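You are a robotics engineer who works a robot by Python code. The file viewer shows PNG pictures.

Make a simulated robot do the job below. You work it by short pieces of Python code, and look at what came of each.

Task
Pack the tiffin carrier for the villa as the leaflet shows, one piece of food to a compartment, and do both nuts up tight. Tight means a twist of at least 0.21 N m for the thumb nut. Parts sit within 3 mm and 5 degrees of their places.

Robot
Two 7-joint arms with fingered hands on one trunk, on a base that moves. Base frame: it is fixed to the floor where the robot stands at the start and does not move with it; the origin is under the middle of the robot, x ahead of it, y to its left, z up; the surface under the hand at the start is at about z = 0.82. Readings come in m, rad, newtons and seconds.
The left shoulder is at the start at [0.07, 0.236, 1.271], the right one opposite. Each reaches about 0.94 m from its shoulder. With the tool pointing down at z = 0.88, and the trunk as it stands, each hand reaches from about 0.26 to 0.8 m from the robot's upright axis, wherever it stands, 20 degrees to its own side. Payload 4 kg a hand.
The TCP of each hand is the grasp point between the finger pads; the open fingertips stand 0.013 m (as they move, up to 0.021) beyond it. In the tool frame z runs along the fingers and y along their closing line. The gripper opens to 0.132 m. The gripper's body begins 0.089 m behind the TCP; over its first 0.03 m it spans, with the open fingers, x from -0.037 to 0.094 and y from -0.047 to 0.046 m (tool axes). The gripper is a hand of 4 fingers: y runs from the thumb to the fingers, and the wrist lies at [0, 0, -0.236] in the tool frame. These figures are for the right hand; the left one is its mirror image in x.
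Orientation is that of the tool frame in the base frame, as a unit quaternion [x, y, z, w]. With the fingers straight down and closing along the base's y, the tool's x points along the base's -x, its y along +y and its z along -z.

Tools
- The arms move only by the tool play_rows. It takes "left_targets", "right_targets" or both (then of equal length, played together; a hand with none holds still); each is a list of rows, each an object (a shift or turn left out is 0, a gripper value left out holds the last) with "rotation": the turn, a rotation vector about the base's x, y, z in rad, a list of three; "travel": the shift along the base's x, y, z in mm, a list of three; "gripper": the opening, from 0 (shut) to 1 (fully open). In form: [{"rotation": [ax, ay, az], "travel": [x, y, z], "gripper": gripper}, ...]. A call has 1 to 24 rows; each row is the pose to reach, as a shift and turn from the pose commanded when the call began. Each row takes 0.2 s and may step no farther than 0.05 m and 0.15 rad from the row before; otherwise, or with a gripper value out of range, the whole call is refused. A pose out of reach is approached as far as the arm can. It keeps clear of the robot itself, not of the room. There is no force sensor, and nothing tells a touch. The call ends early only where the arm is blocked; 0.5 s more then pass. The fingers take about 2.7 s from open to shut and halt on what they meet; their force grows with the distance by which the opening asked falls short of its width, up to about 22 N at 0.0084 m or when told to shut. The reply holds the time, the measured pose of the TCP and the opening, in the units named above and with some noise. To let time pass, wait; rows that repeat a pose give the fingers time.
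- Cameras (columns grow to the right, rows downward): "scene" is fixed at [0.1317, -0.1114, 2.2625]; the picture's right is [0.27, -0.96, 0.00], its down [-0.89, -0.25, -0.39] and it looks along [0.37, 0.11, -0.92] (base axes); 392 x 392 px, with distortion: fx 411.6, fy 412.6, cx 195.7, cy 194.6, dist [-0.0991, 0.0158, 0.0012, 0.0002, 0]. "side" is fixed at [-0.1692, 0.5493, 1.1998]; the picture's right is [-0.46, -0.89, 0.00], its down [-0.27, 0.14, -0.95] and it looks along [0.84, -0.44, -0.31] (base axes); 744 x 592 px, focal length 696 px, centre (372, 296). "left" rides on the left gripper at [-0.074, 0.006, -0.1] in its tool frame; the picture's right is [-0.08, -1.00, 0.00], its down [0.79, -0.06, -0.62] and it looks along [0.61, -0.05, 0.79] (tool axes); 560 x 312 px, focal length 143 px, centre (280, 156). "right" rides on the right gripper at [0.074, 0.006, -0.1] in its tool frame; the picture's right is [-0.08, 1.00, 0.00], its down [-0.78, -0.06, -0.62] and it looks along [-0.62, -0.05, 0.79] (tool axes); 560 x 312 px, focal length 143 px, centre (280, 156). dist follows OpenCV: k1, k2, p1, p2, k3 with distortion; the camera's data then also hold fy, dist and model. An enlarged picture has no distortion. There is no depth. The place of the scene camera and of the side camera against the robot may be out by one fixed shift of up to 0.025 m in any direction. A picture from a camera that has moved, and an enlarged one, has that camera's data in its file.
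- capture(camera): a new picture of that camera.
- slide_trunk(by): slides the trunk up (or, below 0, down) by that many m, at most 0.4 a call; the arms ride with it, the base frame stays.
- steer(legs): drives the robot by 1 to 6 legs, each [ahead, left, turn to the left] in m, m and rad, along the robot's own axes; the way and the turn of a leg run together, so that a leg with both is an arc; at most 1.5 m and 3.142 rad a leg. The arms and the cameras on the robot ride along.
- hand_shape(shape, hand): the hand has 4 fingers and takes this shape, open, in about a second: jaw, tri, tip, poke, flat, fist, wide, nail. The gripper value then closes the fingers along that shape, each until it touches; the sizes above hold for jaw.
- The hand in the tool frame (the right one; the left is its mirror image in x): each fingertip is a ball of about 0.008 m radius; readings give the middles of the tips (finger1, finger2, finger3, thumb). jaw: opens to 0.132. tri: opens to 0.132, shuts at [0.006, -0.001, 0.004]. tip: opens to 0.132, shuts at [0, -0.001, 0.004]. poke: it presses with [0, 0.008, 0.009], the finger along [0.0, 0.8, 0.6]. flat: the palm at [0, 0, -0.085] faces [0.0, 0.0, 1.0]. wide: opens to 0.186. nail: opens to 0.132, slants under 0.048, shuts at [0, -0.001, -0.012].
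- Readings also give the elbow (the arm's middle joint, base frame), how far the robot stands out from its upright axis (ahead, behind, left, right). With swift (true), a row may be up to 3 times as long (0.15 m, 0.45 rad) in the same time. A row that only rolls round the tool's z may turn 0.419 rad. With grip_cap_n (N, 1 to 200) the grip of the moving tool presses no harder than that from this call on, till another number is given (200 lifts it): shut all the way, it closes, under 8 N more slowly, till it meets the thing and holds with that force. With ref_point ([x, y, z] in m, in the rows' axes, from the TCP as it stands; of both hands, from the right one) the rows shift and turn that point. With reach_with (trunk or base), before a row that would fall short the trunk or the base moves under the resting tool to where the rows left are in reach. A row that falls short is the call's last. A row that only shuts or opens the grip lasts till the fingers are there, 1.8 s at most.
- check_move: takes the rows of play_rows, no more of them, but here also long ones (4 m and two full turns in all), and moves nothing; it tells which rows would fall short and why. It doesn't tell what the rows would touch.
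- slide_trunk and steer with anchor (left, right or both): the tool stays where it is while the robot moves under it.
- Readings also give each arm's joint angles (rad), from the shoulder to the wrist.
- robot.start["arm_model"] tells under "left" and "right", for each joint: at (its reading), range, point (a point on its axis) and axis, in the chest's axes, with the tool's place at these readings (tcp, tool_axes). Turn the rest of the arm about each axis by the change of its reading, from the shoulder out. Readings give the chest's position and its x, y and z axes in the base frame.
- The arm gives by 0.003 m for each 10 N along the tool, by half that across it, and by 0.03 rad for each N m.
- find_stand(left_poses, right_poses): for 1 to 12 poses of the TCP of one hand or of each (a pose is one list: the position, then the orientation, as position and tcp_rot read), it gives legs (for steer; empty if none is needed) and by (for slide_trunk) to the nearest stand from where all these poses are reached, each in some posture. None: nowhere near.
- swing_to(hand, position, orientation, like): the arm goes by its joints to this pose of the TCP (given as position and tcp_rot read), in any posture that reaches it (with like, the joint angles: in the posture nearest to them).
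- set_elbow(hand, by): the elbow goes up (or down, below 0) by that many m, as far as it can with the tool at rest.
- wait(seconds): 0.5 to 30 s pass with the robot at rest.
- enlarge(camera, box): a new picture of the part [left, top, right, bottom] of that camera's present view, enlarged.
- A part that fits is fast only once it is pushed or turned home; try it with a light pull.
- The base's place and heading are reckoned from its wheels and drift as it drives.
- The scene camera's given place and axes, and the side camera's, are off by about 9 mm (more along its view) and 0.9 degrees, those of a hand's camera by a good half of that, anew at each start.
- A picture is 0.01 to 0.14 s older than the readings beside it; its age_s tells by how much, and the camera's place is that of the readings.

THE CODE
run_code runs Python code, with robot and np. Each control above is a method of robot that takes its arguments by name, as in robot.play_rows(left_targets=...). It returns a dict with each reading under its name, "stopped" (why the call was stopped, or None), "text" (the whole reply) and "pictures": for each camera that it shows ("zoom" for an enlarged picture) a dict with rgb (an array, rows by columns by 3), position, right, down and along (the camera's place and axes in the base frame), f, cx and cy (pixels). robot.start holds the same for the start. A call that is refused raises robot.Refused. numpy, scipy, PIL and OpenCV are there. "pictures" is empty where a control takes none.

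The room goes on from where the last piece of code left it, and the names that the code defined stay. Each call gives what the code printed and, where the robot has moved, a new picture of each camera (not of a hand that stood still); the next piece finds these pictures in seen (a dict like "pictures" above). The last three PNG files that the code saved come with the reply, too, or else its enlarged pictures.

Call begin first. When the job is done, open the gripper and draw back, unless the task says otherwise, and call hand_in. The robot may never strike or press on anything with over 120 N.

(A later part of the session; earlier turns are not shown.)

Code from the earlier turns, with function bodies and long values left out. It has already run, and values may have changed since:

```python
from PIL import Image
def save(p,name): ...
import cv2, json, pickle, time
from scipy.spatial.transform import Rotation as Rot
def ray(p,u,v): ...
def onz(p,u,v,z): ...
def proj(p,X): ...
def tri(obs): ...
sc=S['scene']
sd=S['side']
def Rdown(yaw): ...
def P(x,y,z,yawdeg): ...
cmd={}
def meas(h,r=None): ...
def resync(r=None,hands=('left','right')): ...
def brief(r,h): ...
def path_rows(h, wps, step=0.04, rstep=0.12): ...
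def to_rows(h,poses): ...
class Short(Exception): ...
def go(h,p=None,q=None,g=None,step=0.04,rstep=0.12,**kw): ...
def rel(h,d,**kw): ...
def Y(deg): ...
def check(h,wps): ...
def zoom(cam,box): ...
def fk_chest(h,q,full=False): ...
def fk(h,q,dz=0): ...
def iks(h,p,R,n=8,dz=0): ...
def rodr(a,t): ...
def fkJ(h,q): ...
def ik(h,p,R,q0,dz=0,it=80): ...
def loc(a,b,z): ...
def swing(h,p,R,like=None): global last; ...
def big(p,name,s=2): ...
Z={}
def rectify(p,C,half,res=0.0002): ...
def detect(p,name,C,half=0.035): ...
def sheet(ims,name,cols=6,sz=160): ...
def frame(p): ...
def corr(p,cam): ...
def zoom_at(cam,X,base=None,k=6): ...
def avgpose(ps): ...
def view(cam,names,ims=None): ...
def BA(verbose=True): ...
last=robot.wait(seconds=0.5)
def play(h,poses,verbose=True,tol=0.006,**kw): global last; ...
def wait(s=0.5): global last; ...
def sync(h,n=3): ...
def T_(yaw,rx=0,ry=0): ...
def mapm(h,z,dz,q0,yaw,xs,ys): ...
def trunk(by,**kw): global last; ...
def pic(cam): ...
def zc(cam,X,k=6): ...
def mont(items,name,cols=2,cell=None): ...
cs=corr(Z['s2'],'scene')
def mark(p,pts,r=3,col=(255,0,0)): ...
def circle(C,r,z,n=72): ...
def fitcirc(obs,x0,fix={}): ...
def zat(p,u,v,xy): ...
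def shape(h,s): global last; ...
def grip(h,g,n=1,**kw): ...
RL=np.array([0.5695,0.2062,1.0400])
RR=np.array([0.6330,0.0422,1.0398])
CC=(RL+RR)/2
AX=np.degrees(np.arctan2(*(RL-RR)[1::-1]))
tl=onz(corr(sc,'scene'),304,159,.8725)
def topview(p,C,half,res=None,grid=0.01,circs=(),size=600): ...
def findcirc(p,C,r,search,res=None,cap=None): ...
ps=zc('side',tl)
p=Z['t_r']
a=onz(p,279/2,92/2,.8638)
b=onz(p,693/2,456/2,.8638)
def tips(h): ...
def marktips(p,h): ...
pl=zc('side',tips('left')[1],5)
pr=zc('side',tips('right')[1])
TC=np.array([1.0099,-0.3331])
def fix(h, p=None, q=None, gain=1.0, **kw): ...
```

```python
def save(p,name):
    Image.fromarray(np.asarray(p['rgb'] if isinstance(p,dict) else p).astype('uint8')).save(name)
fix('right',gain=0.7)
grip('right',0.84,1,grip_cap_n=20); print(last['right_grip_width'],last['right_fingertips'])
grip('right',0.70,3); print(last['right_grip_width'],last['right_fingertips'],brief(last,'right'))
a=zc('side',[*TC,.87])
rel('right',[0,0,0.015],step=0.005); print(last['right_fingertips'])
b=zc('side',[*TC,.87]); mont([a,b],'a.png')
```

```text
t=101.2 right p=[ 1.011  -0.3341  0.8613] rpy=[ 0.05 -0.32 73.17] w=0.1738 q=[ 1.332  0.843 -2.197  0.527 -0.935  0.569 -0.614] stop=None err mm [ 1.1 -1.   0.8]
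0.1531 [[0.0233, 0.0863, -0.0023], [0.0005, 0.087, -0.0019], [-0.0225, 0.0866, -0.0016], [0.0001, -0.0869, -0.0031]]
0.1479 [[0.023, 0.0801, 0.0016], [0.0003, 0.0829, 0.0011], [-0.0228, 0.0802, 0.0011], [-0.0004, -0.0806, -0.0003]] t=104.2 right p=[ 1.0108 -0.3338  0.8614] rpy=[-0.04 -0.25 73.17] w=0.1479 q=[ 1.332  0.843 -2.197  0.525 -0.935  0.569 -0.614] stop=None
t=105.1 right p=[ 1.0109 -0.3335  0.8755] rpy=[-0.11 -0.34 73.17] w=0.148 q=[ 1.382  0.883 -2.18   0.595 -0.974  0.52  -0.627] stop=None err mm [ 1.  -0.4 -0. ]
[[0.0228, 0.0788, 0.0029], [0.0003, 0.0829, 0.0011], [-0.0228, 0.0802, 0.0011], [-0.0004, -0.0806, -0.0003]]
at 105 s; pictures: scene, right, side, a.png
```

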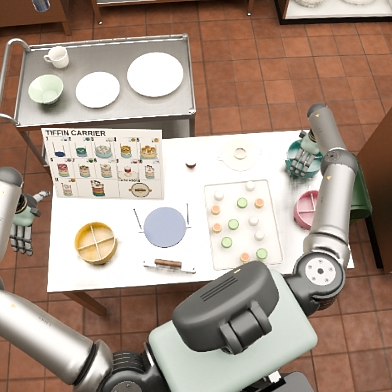

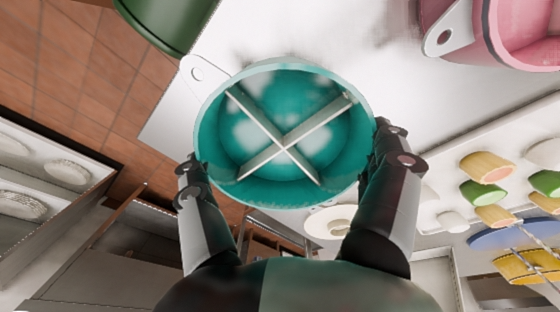

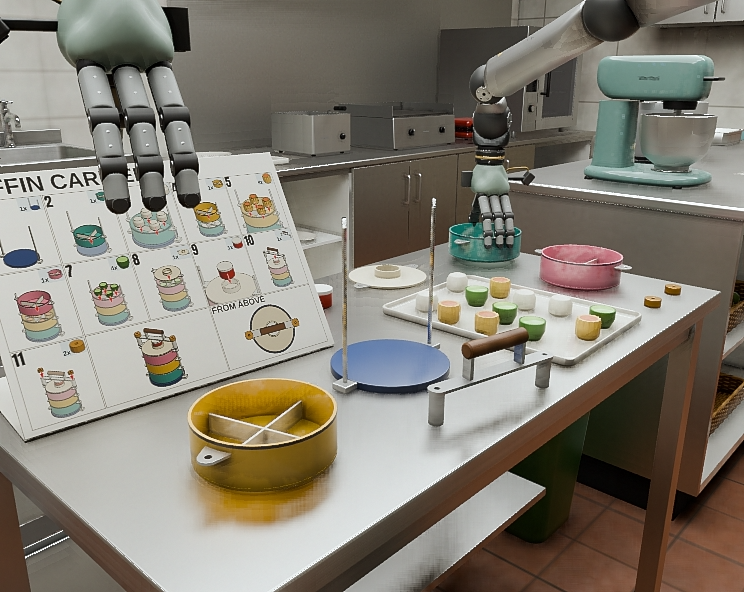

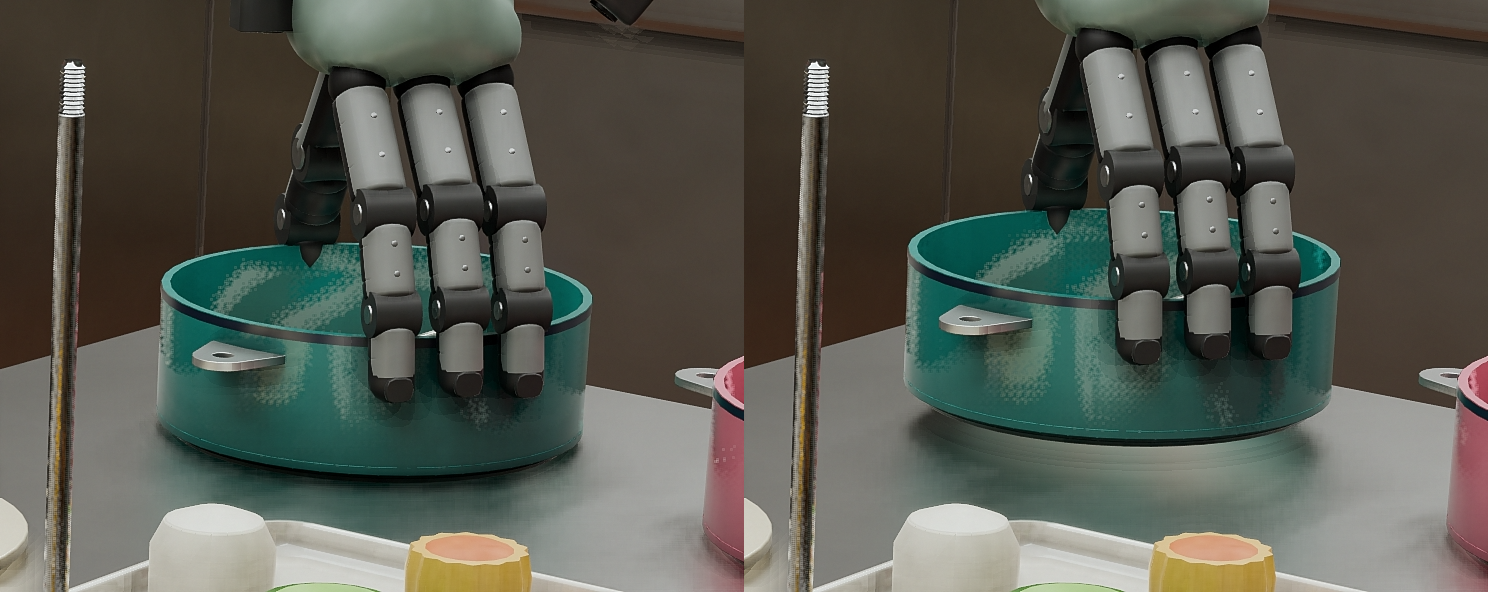

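```python
play('right',path_rows('right',[([*TC,.95],Y(73.2),None),([.85,-.12,1.02],Y(76.2),None),([.79,-.05,1.10],Y(76.2),None),([CC[0],CC[1],1.10],Y(76.2),None)],step=0.025))
fix('right')
print(last['right_grip_width'],last['right_fingertips'])
zc_=meas('right')[0][2]+0.0025
a=zc('side',[RL[0],RL[1],1.07]); b=zc('side',[RR[0],RR[1],1.07]); mont([a,b],'a.png')
a=zc('right',[RR[0],RR[1],zc_],4); b=zc('right',[RL[0],RL[1],zc_],6); mont([mark(a,[RR,[RR[0],RR[1],zc_]]),mark(b,[RL,[RL[0],RL[1],zc_]])],'b.png')
```

```text
t=113.0 right p=[0.6011 0.1239 1.0993] rpy=[ 0.11 -0.23 76.19] w=0.1465 q=[ 1.981  0.222 -1.983  1.649 -1.218  0.368  0.819] stop=None err mm [-0.2 -0.3 -0.7]
t=113.8 right p=[0.6016 0.124  1.101 ] rpy=[-0.66  0.08 76.1 ] w=0.1462 q=[ 1.984  0.211 -1.986  1.642 -1.227  0.372  0.815] stop=None err mm [ 0.3 -0.2  1. ]
0.1462 [[0.0228, 0.0788, 0.0029], [-0.0001, 0.0823, 0.0002], [-0.0229, 0.079, 0.0016], [-0.0004, -0.0806, -0.0003]]
at 114 s; pictures: scene, right, side, a.png, b.png
```

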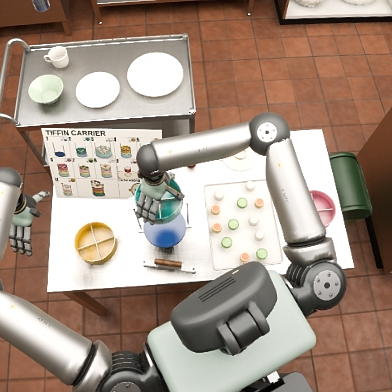

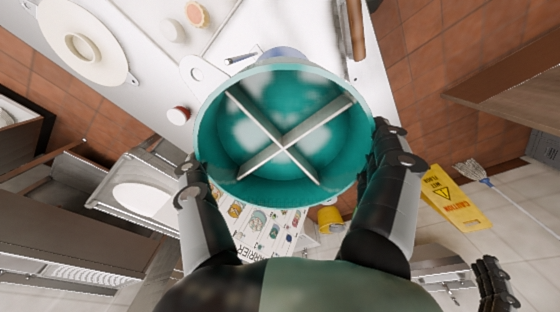

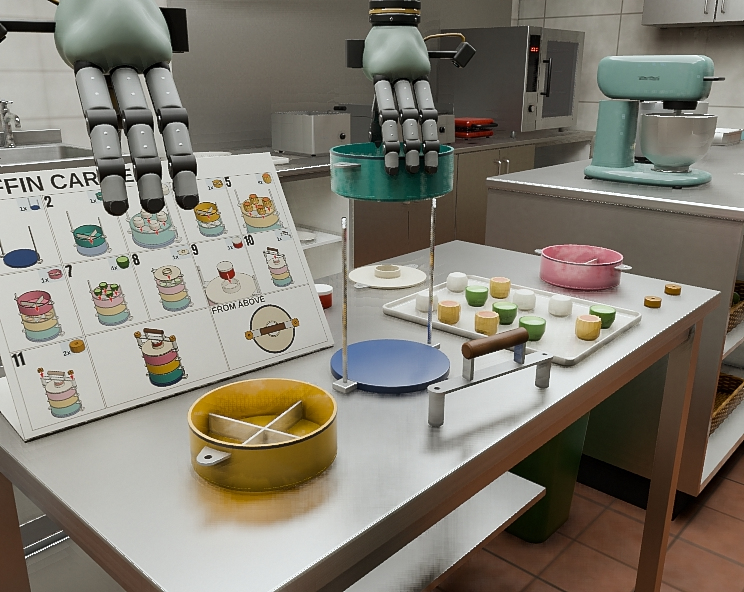

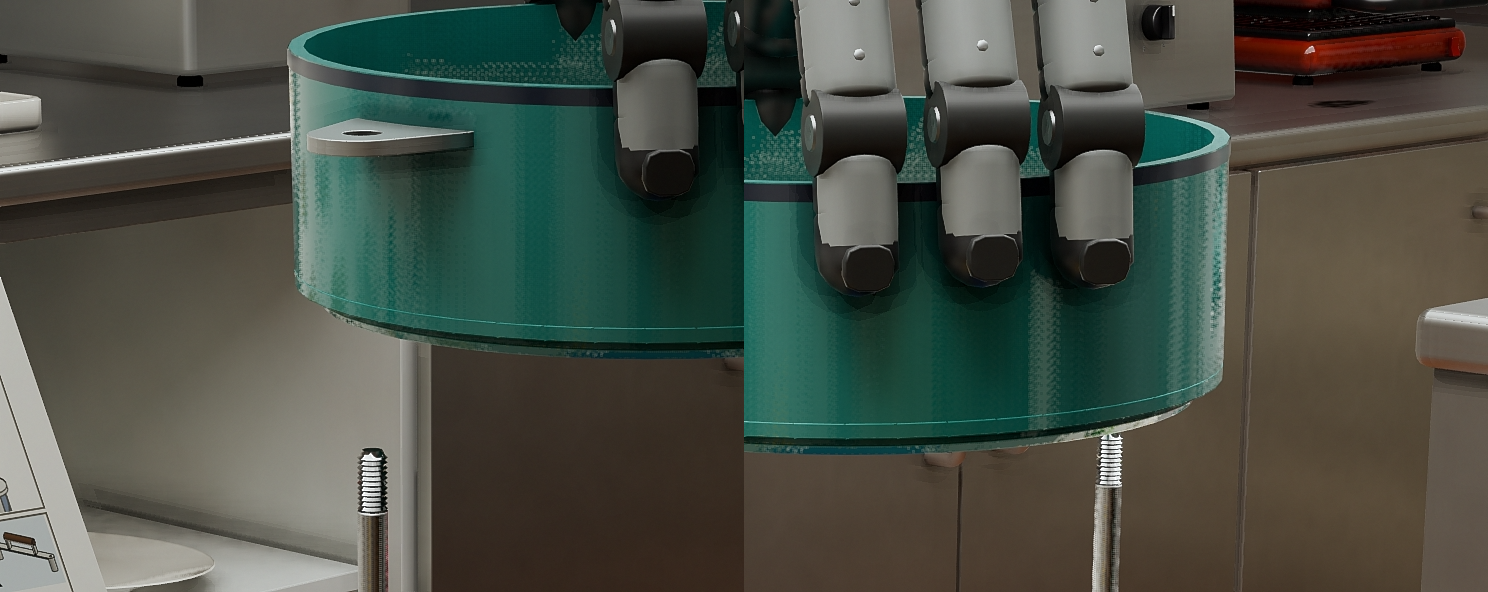

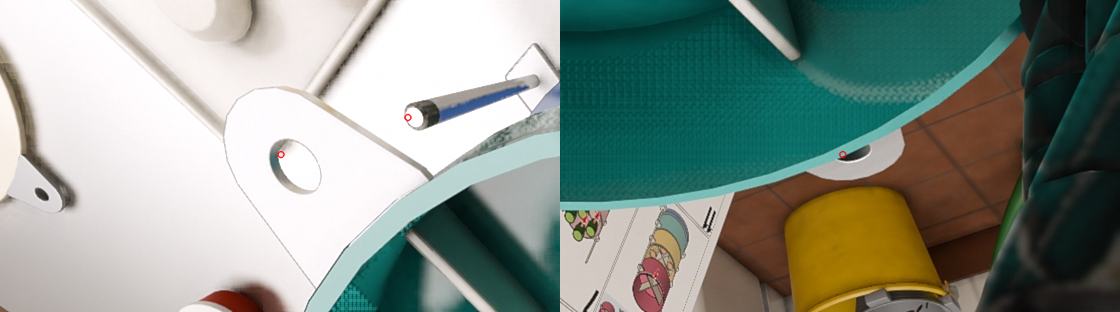

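```python
print('leaflet corner',tri([(corr(sd,'side'),270,153),(corr(sc,'scene'),162,130)]),tri([(corr(sd,'side'),333,346),(cs,181,47)]))
go('left',[.565,.32,1.12],Y(90))
go('right',[CC[0],CC[1],1.049],Y(76.2),step=0.015)
def look3(zz):
    d={'s':zc('side',[RL[0],RL[1],1.045]),'r':zc('right',[RR[0],RR[1],zz],6),'l':zc('left',[RL[0],RL[1],zz],6)}
    return d
D=look3(1.051)
def crop(p,X,half=80,s=3):
    u,v=proj(p,X)[0]; q=dict(p); u0=int(u-half);v0=int(v-half)
    im=Image.fromarray(np.asarray(p['rgb']).astype('uint8')).crop((u0,v0,u0+2*half,v0+2*half)).resize((2*half*s,2*half*s),Image.BICUBIC)
    q['rgb']=np.array(im); q['f']=p['f']*s; q['cx']=(p['cx']-u0)*s; q['cy']=(p['cy']-v0)*s; return q
D={'s':crop(D['s'],RL+[0,0,.005]),'r':crop(D['r'],RR+[0,0,.008]),'l':crop(D['l'],RL+[0,0,.005])}
mont([D['s'],D['r'],D['l']],'a.png',3)
```

```text
leaflet corner (array([0.8511, 0.192 , 1.0847]), [np.float64(0.00017547512771572845), np.float64(0.00017547512771573577)]) (array([0.7059, 0.1591, 0.8225]), [np.float64(0.00040551593668283525), np.float64(0.000405515936682858)])
t=115.5 left p=[0.5662 0.3204 1.1194] rpy=[-0.08 -0.08 89.68] w=0.1713 q=[ 1.981  0.244 -2.124  1.255 -1.262  0.51  -1.33 ] stop=None err mm [ 1.2  0.4 -0.6]
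t=116.6 right p=[0.6025 0.125  1.0492] rpy=[-0.25  0.05 76.1 ] w=0.1462 q=[ 1.89   0.204 -2.019  1.63  -1.176  0.283  0.817] stop=None err mm [1.2 0.8 0.2]
at 117 s; pictures: scene, right, left, side, a.png
```

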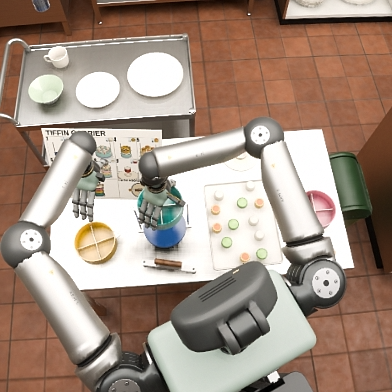

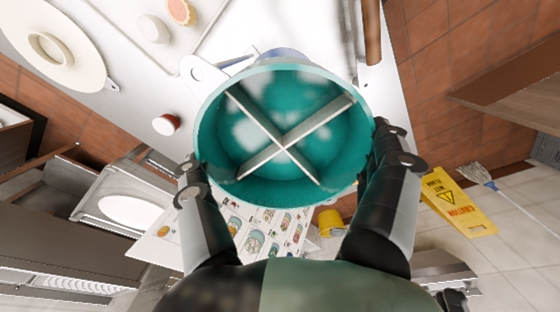

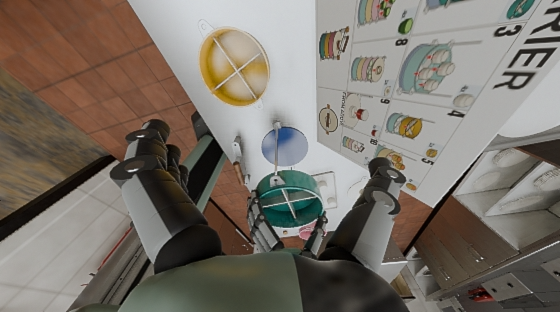

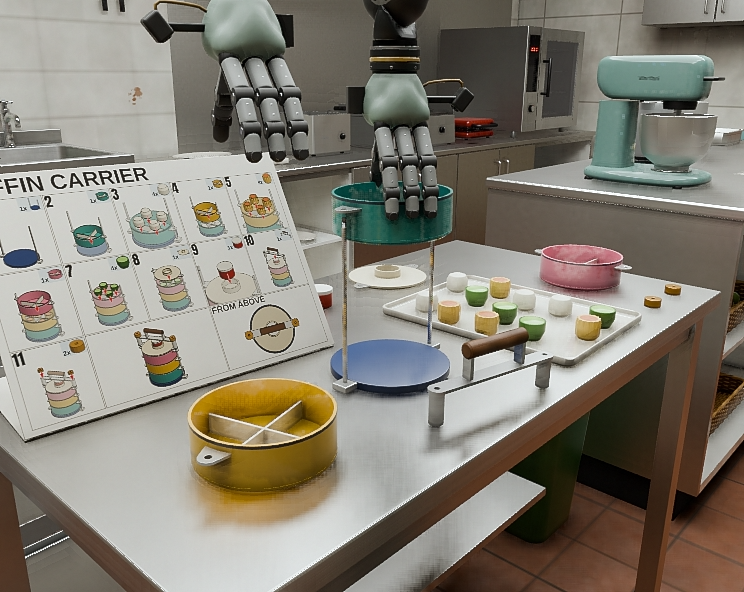

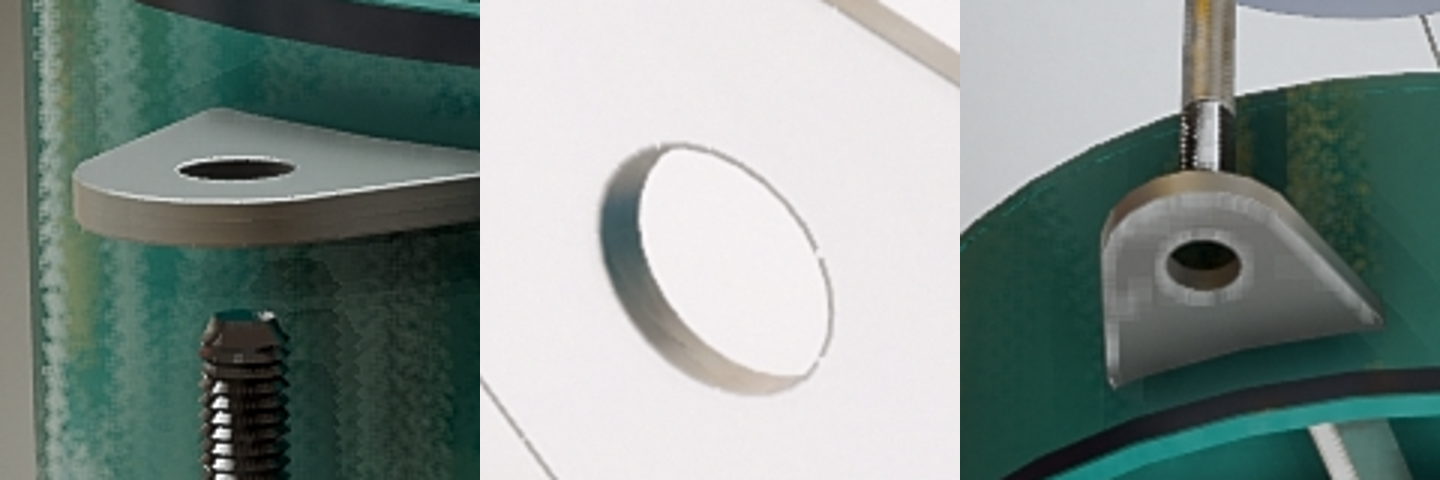

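```python
hl,e=tri([(D['s'],237,168),(D['l'],244,265)]); print('hole L',hl,e,(hl-RL)*1000)
print('rod top side check',proj(D['s'],RL),'rod in left',proj(D['l'],RL-[0,0,.012]))
for dz in(-.001,0,.001):
    hr=onz(D['r'],236,268,hl[2]+dz); print('hole R',hr,(hr-RR)*1000,np.linalg.norm(hr-hl))
p=zc('right',[CC[0],CC[1],1.05],2.2)
ps=zc('side',[CC[0],CC[1],1.04],5)
cc=(hl+onz(D['r'],236,268,hl[2]))/2
mont([mark(ps,circle(cc,.075,hl[2]+.0087),1.5),mark(p,np.r_[circle(cc,.075,hl[2]+.0087),[RR,RR-[0,0,.208],RR-[0,0,.012]]],1.5)],'a.png')
```

```text
hole L [0.5698 0.2067 1.0493] [np.float64(0.00040911618120163053), np.float64(0.0004091161812014935)] [0.2845 0.4842 9.3236]
rod top side check [[242.0994 317.1979]] rod in left [[243.9218 124.1907]]
hole R [0.6335 0.0429 1.0483] [0.4547 0.676  8.5236] 0.17574993328425817
hole R [0.6329 0.0429 1.0493] [-0.0853  0.707   9.5236] 0.17552319583245396
hole R [0.6324 0.0429 1.0503] [-0.6253  0.7381 10.5236] 0.17530353859164785
at 117 s; pictures: a.png
```

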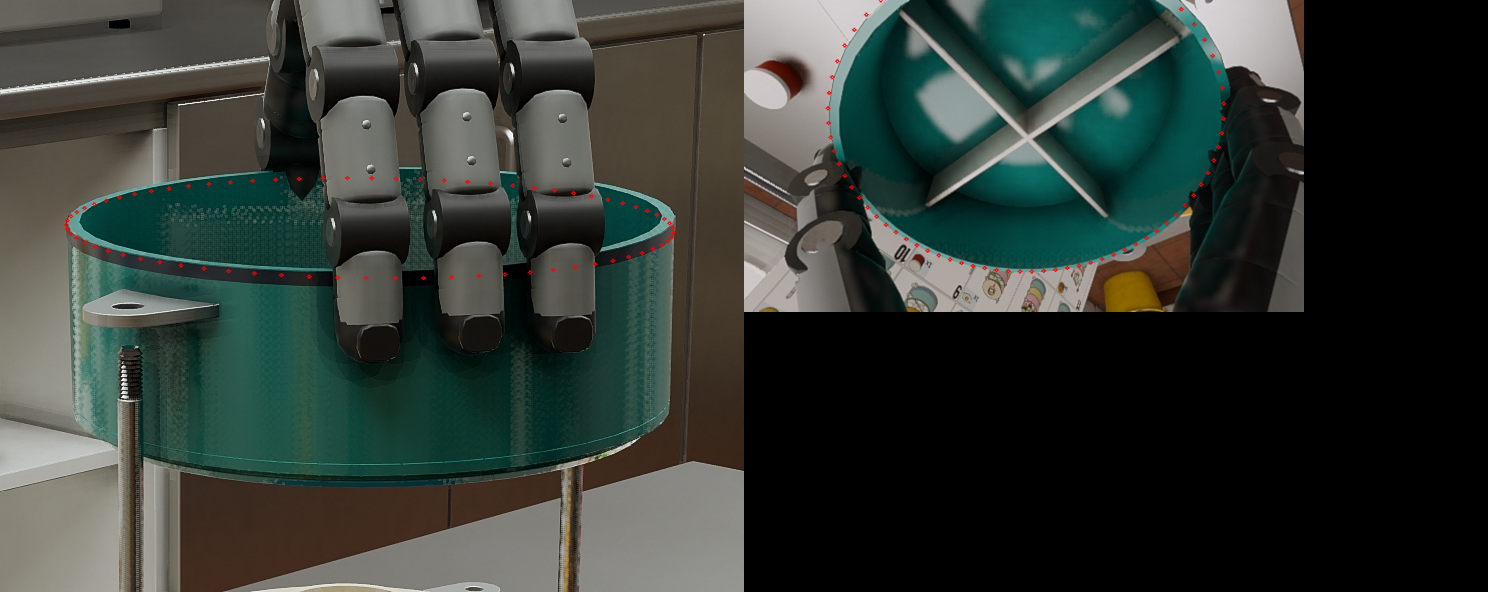

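```python
rel('right',[0.0004,-0.0006,-0.004],step=0.002)
rel('right',[0,0,-0.008],step=0.002)
def look3(zz,name='a.png'):
    d={'s':zc('side',[RL[0],RL[1],zz]),'r':zc('right',[RR[0],RR[1],zz],6),'l':zc('left',[RL[0],RL[1],zz],6)}
    d={'s':crop(d['s'],[RL[0],RL[1],zz]),'r':crop(d['r'],[RR[0],RR[1],zz]),'l':crop(d['l'],[RL[0],RL[1],zz])}
    mont([mark(d['s'],[RL]),mark(d['r'],[RR]),mark(d['l'],[RL])],name,3)
    return d
D=look3(1.038)
```

```text
t=117.7 right p=[0.602  0.1244 1.0459] rpy=[-0.25  0.05 76.1 ] w=0.1462 q=[ 1.883  0.204 -2.023  1.628 -1.173  0.278  0.817] stop=None err mm [0.3 0.8 0.9]
t=118.8 right p=[0.601  0.1228 1.0377] rpy=[-0.25  0.05 76.1 ] w=0.1462 q=[ 1.869  0.204 -2.03   1.625 -1.166  0.264  0.815] stop=None err mm [-0.7 -0.8  0.7]
at 119 s; pictures: scene, right, side, a.png
```

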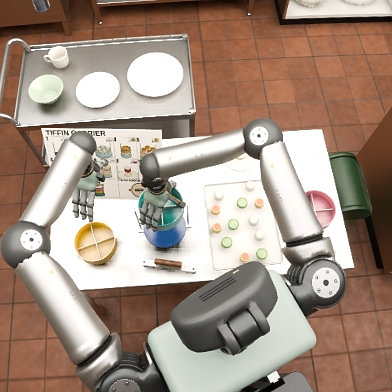

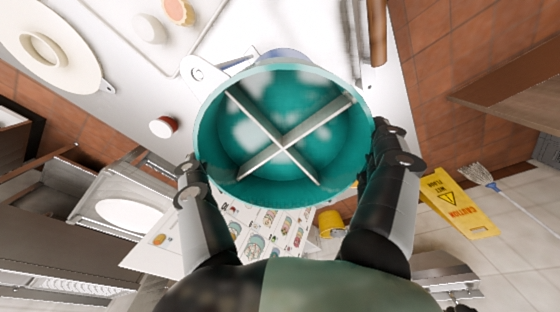

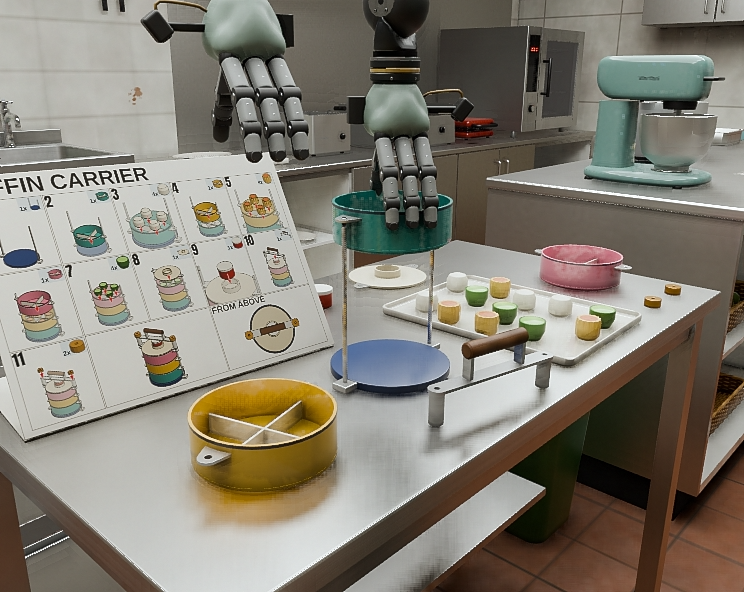

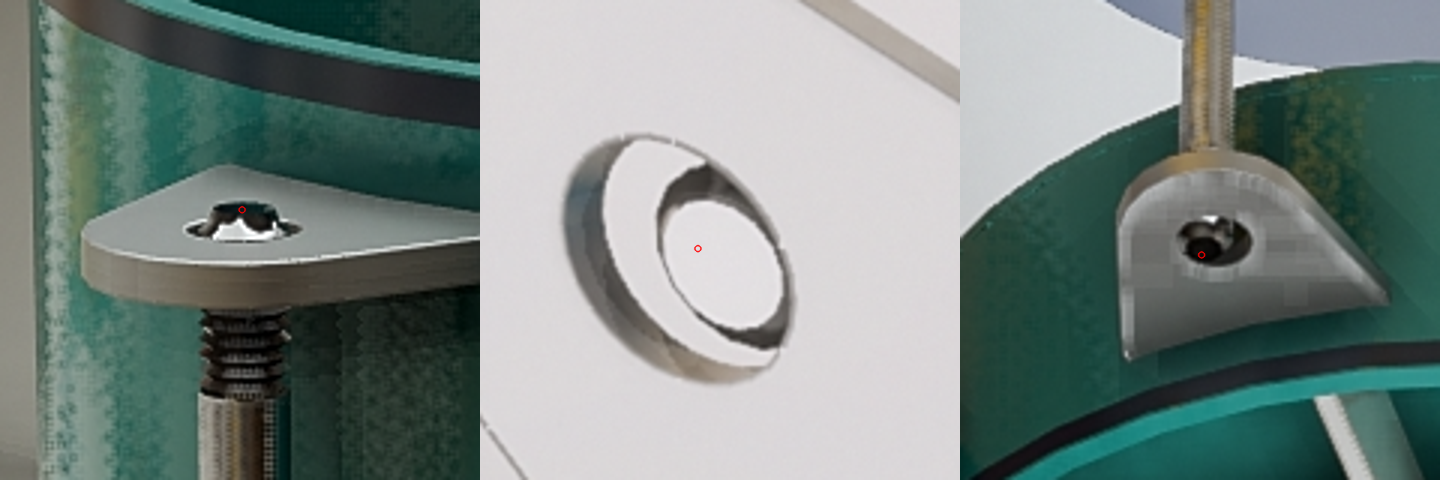

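```python
rel('right',[0,0,-0.025],step=0.004)
D=look3(1.014)
pr=zc('right',RR,4); ps=zc('side',RL); mont([mark(pr,[RR]),crop(ps,RL,150,1)],'b.png')
```

```text
SHORT t=120.5 right p=[0.6022 0.1241 1.0264] rpy=[-0.26 -0.52 75.94] w=0.1484 q=[ 1.85   0.195 -2.053  1.606 -1.133  0.25   0.81 ] stop=None err [0.0005 0.0005 0.0144]
Traceback (most recent call last):
  File "code31", line 2, in <module>
    rel('right',[0,0,-0.025],step=0.004)
    ~~~^^^^^^^^^^^^^^^^^^^^^^^^^^^^^^^^^
  File "code6", line 46, in rel
    def rel(h,d,**kw): return go(h,cmd[h][0]+np.array(d,float),**kw)
                              ~~^^^^^^^^^^^^^^^^^^^^^^^^^^^^^^^^^^^^
  File "code6", line 45, in go
    return play(h,path_rows(h,[(p,q,g)],step,rstep),**kw)
  File "code16", line 12, in play
    print('SHORT',brief(r,h),'err',p-cmd[h][0]); resync(r,[h]); raise Short(r['stopped'])
                                                                ^^^^^^^^^^^^^^^^^^^^^^^^^
Short: None
at 121 s; pictures: scene, right, side
```

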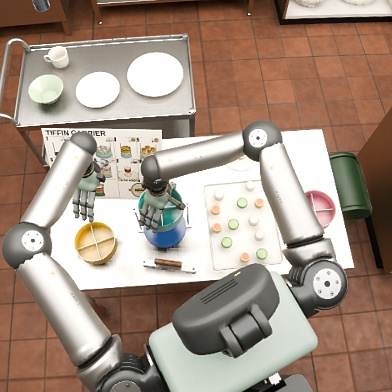

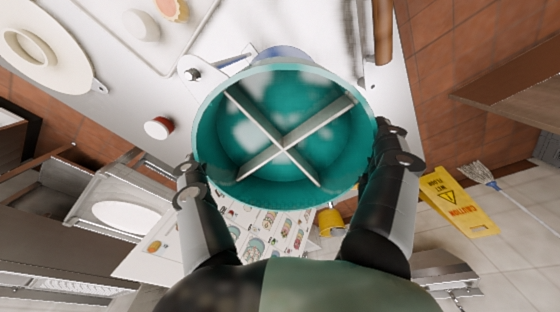

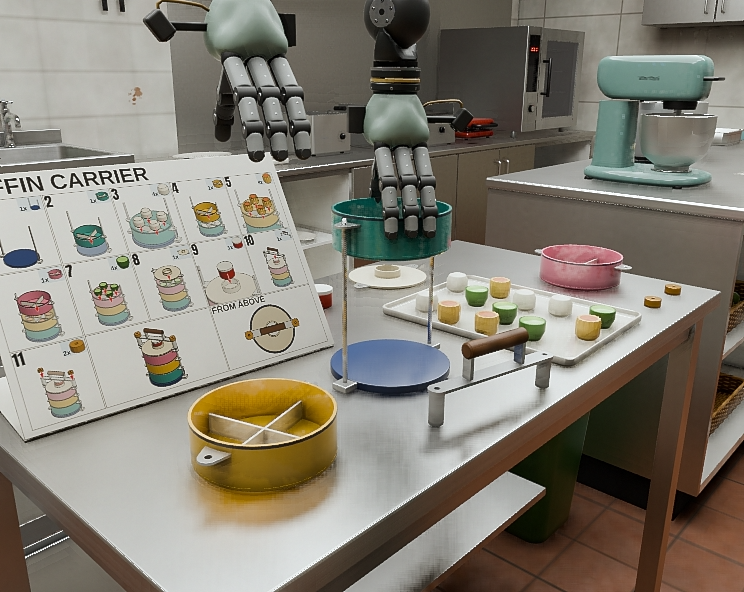

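```python
D=look3(1.030)
r=robot.play_rows(right_targets=[{'travel':[0,0,7]},{'travel':[0,0,14]}]); last=r; print(brief(r,'right'),r['right_fingertips'])
resync(hands=['right'])
D=look3(1.030,'b.png')
```

```text
t=121.3 right p=[0.6023 0.1237 1.0281] rpy=[-0.25  0.05 75.94] w=0.1471 q=[ 1.857  0.197 -2.046  1.618 -1.143  0.253  0.819] stop=None [[0.0233, 0.0794, 0.0021], [0.0003, 0.0824, -0.0008], [-0.023, 0.08, 0.0021], [-0.0006, -0.0823, -0.0002]]
at 121 s; pictures: scene, side, a.png, b.png
```

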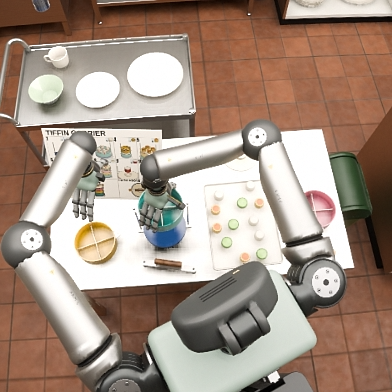

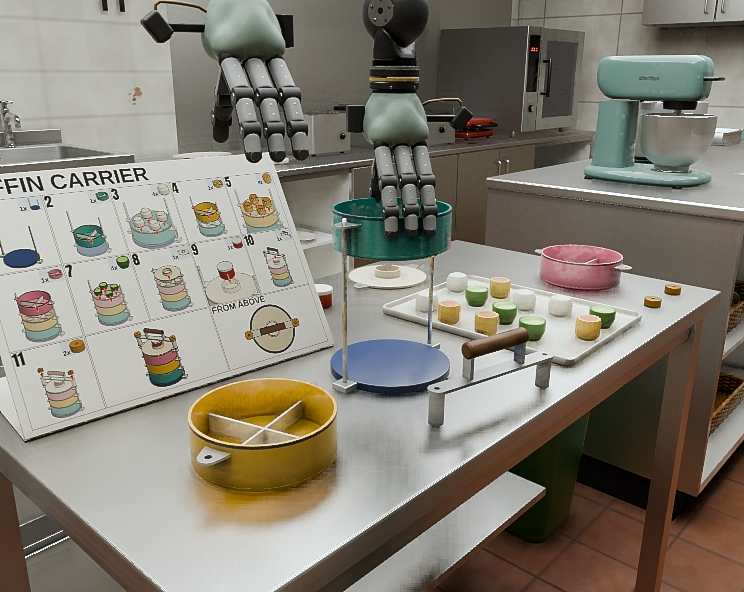

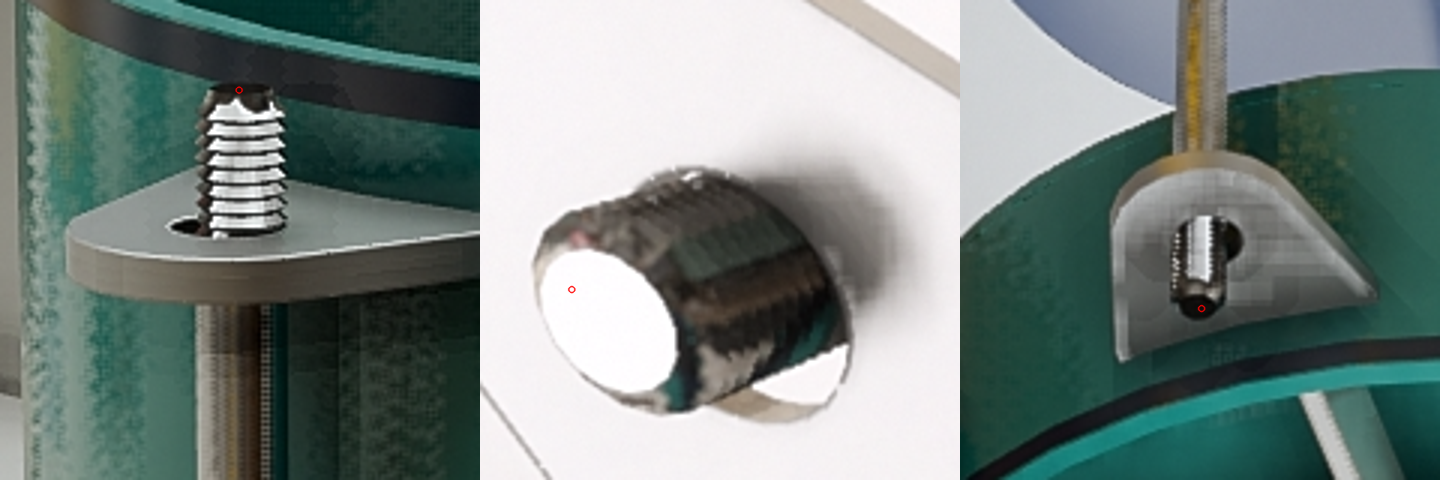

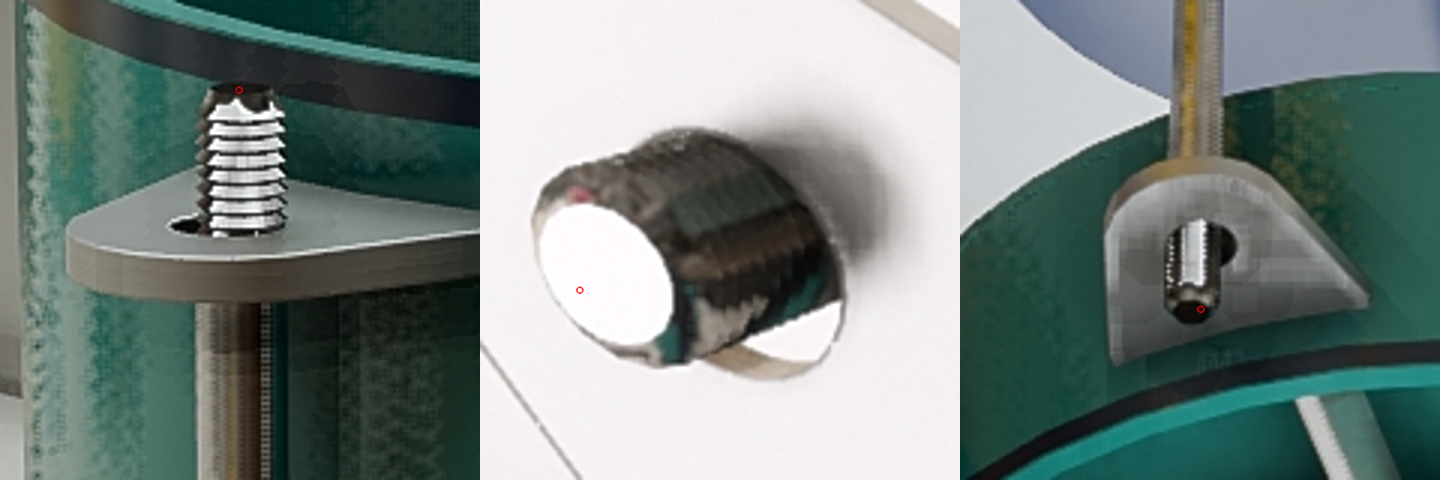

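```python
rel('right',[0,0,0.003],step=0.002)
rel('right',[-0.0006,-0.0009,0],step=0.002)
D=look3(1.034)
```

```text
t=122.2 right p=[0.6019 0.1238 1.0284] rpy=[-0.34  0.12 76.03] w=0.1463 q=[ 1.859  0.195 -2.044  1.621 -1.147  0.255  0.819] stop=None err mm [-0.4  0.1 -2.7]
t=122.5 right p=[0.602  0.1238 1.0289] rpy=[-0.34  0.12 76.03] w=0.1463 q=[ 1.861  0.197 -2.044  1.621 -1.147  0.255  0.819] stop=None err mm [ 0.3  1.  -2.2]
at 123 s; pictures: scene, side, a.png
```

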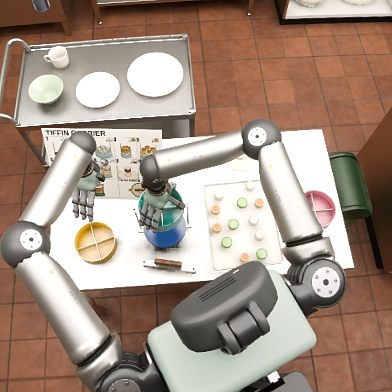

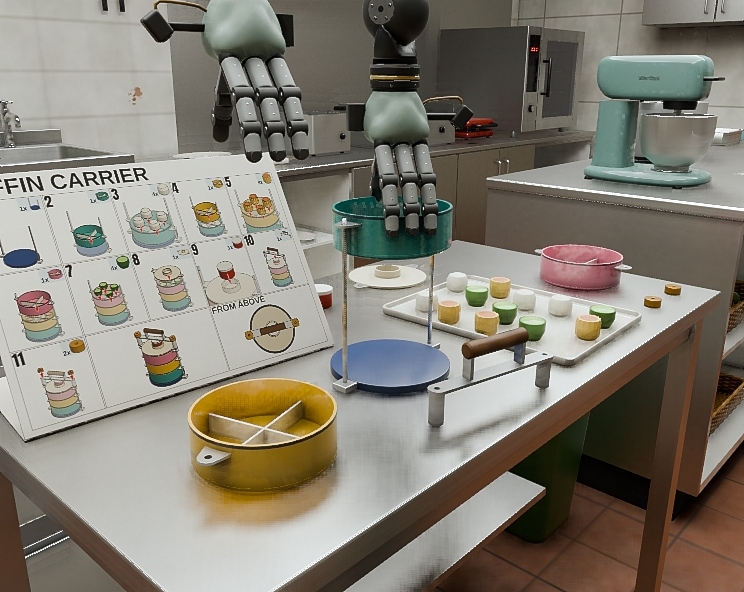

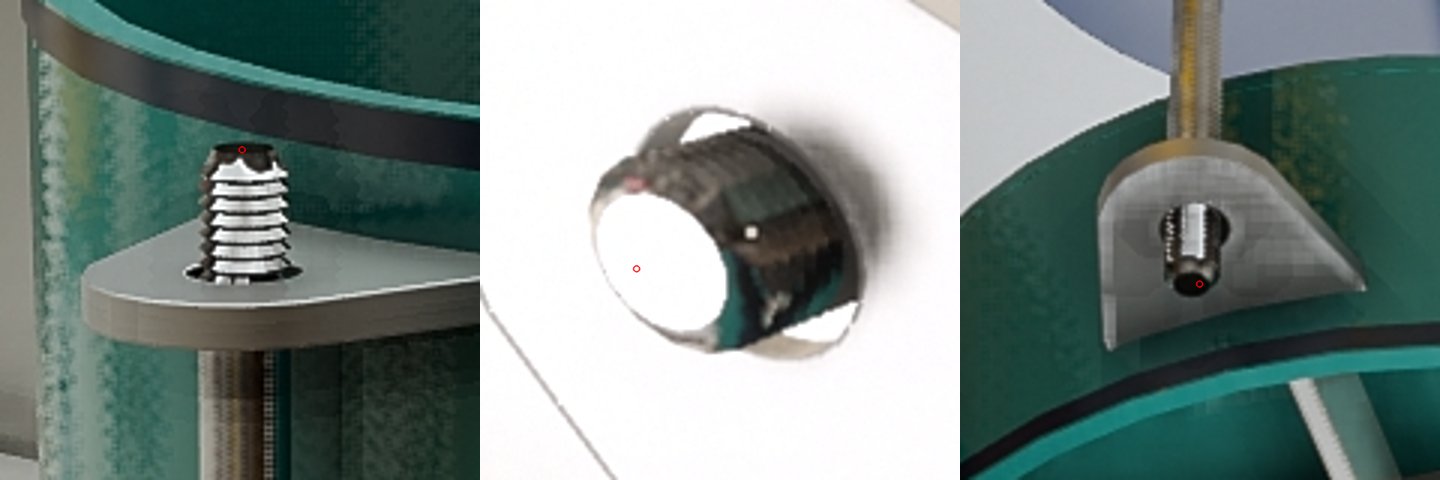

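```python
cmd['right']=(np.r_[cmd['right'][0][:2],1.029],cmd['right'][1]); print(cmd['right'][0])
rel('right',[0,0,-0.0045],step=0.0012)
D=look3(1.028)
```

```text
[0.6017 0.1228 1.029 ]
t=123.6 right p=[0.601  0.1222 1.0247] rpy=[-0.34  0.12 76.03] w=0.1463 q=[ 1.852  0.197 -2.047  1.621 -1.143  0.246  0.819] stop=None err mm [-0.7 -0.6  0.2]
at 124 s; pictures: scene, right, side, a.png
```

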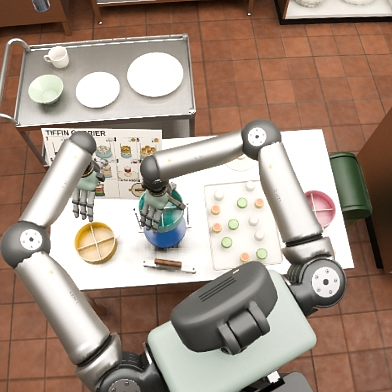

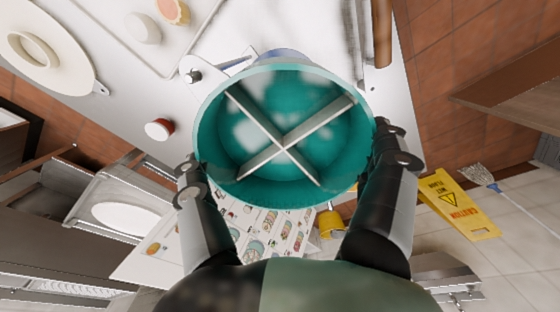

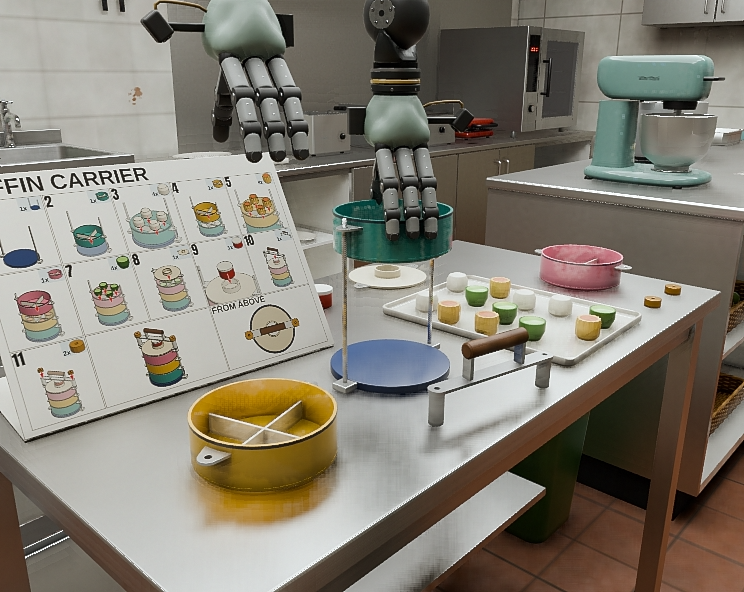

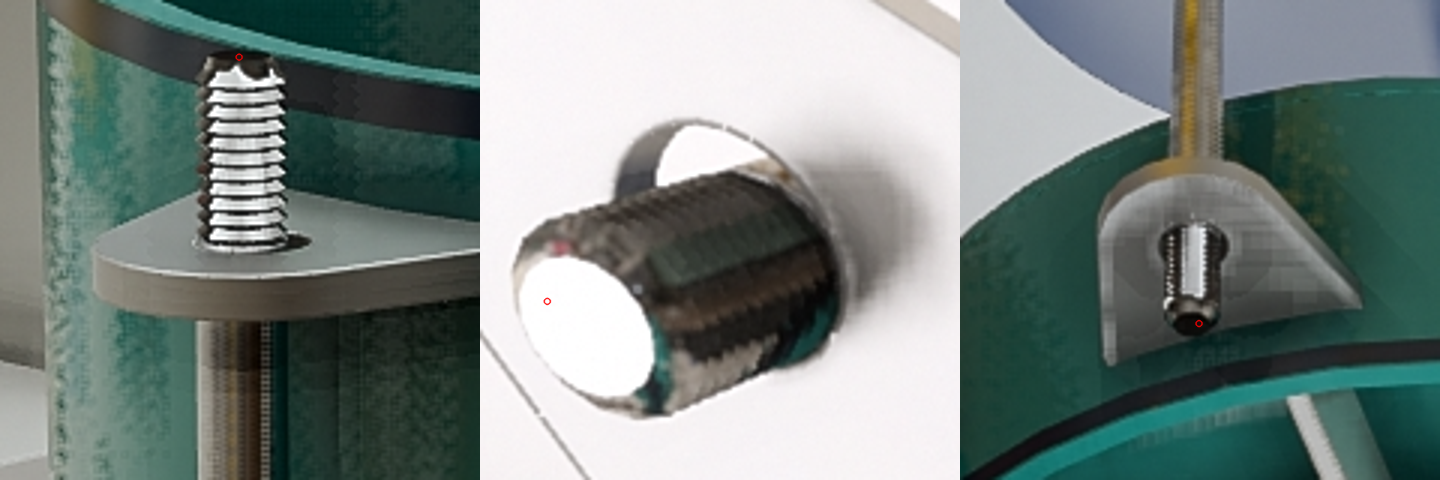

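```python
def descend(h,xy,z,seg=0.015,step=0.004,ztol=0.003,gain=0.5,verbose=True):
    off=np.zeros(2)
    while cmd[h][0][2]>z+1e-6:
        mp=meas(h)[0]; cp=cmd[h][0]
        e=np.array(xy)-mp[:2]
        tp=np.r_[cp[:2]+gain*np.clip(e,-.002,.002),max(z,cp[2]-seg)]
        go(h,tp,step=step,verbose=False,tol=0.03)
        mp=meas(h)[0]
        if verbose: print(np.round(mp,4),'zerr',round((mp[2]-tp[2])*1000,1),'w',last[h+'_grip_width'])
        if mp[2]-tp[2]>ztol:
            print('blocked'); return False
    return True
XY=(0.6018,0.1234)
descend('right',XY,1.0,seg=0.008,step=0.003) and descend('right',XY,0.94)
D=look3(0.942)
mont([crop(zc('side',RL),RL,100,2),crop(zc('side',RR),RR,100,2)],'b.png')
```

```text
[0.6015 0.1226 1.0162] zerr -0.3 w 0.1462
[0.6024 0.1223 1.0078] zerr -0.7 w 0.1462
[0.6019 0.1232 1.0012] zerr 0.7 w 0.1462
[0.6016 0.1237 1.0005] zerr 0.5 w 0.1462
[0.6026 0.1238 0.9846] zerr -0.4 w 0.1462
[0.601  0.1233 0.9693] zerr -0.7 w 0.1464
[0.602  0.1234 0.9555] zerr 0.5 w 0.1464
[0.6013 0.124  0.9405] zerr 0.5 w 0.1464
at 132 s; pictures: scene, right, side, a.png, b.png
```

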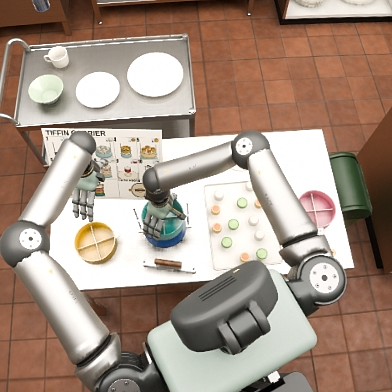

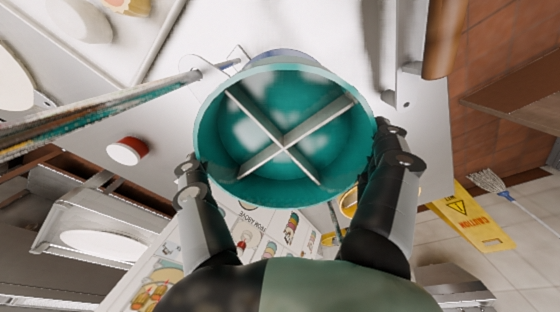

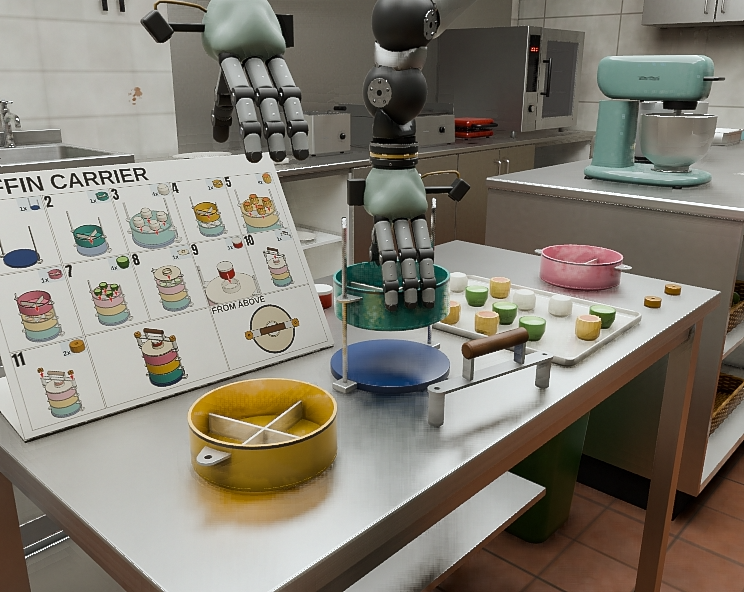

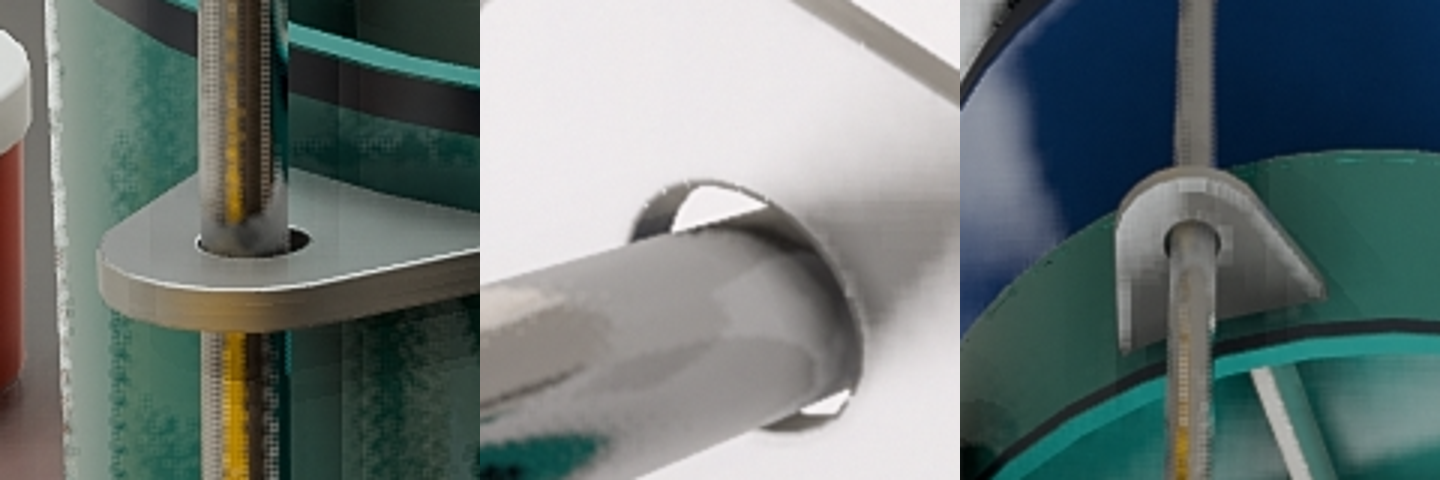

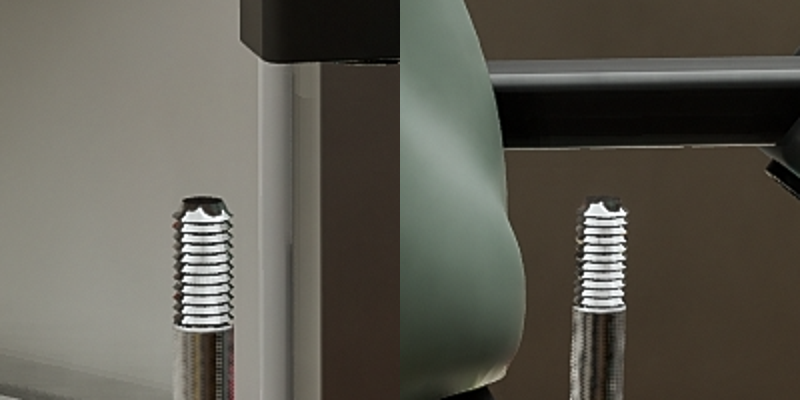

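```python
XY=(0.6019,0.1238)
ok=descend('right',XY,0.880) and descend('right',XY,0.869,seg=0.004,step=0.002,ztol=0.002)
a=zc('side',[CC[0],CC[1],.86],4.5)
save(a,'a.png')
```

```text
[0.6018 0.1228 0.9246] zerr -0.4 w 0.1464
[0.6023 0.1235 0.9109] zerr 0.9 w 0.1464
[0.6015 0.1233 0.8953] zerr 0.3 w 0.1464
[0.6016 0.1248 0.8793] zerr -0.7 w 0.1452
[0.6024 0.1241 0.8764] zerr 0.4 w 0.1452
[0.6019 0.1238 0.8735] zerr 1.5 w 0.1452
[0.6019 0.124  0.8726] zerr 3.6 w 0.1453
blocked
at 139 s; pictures: scene, right, side, a.png
```

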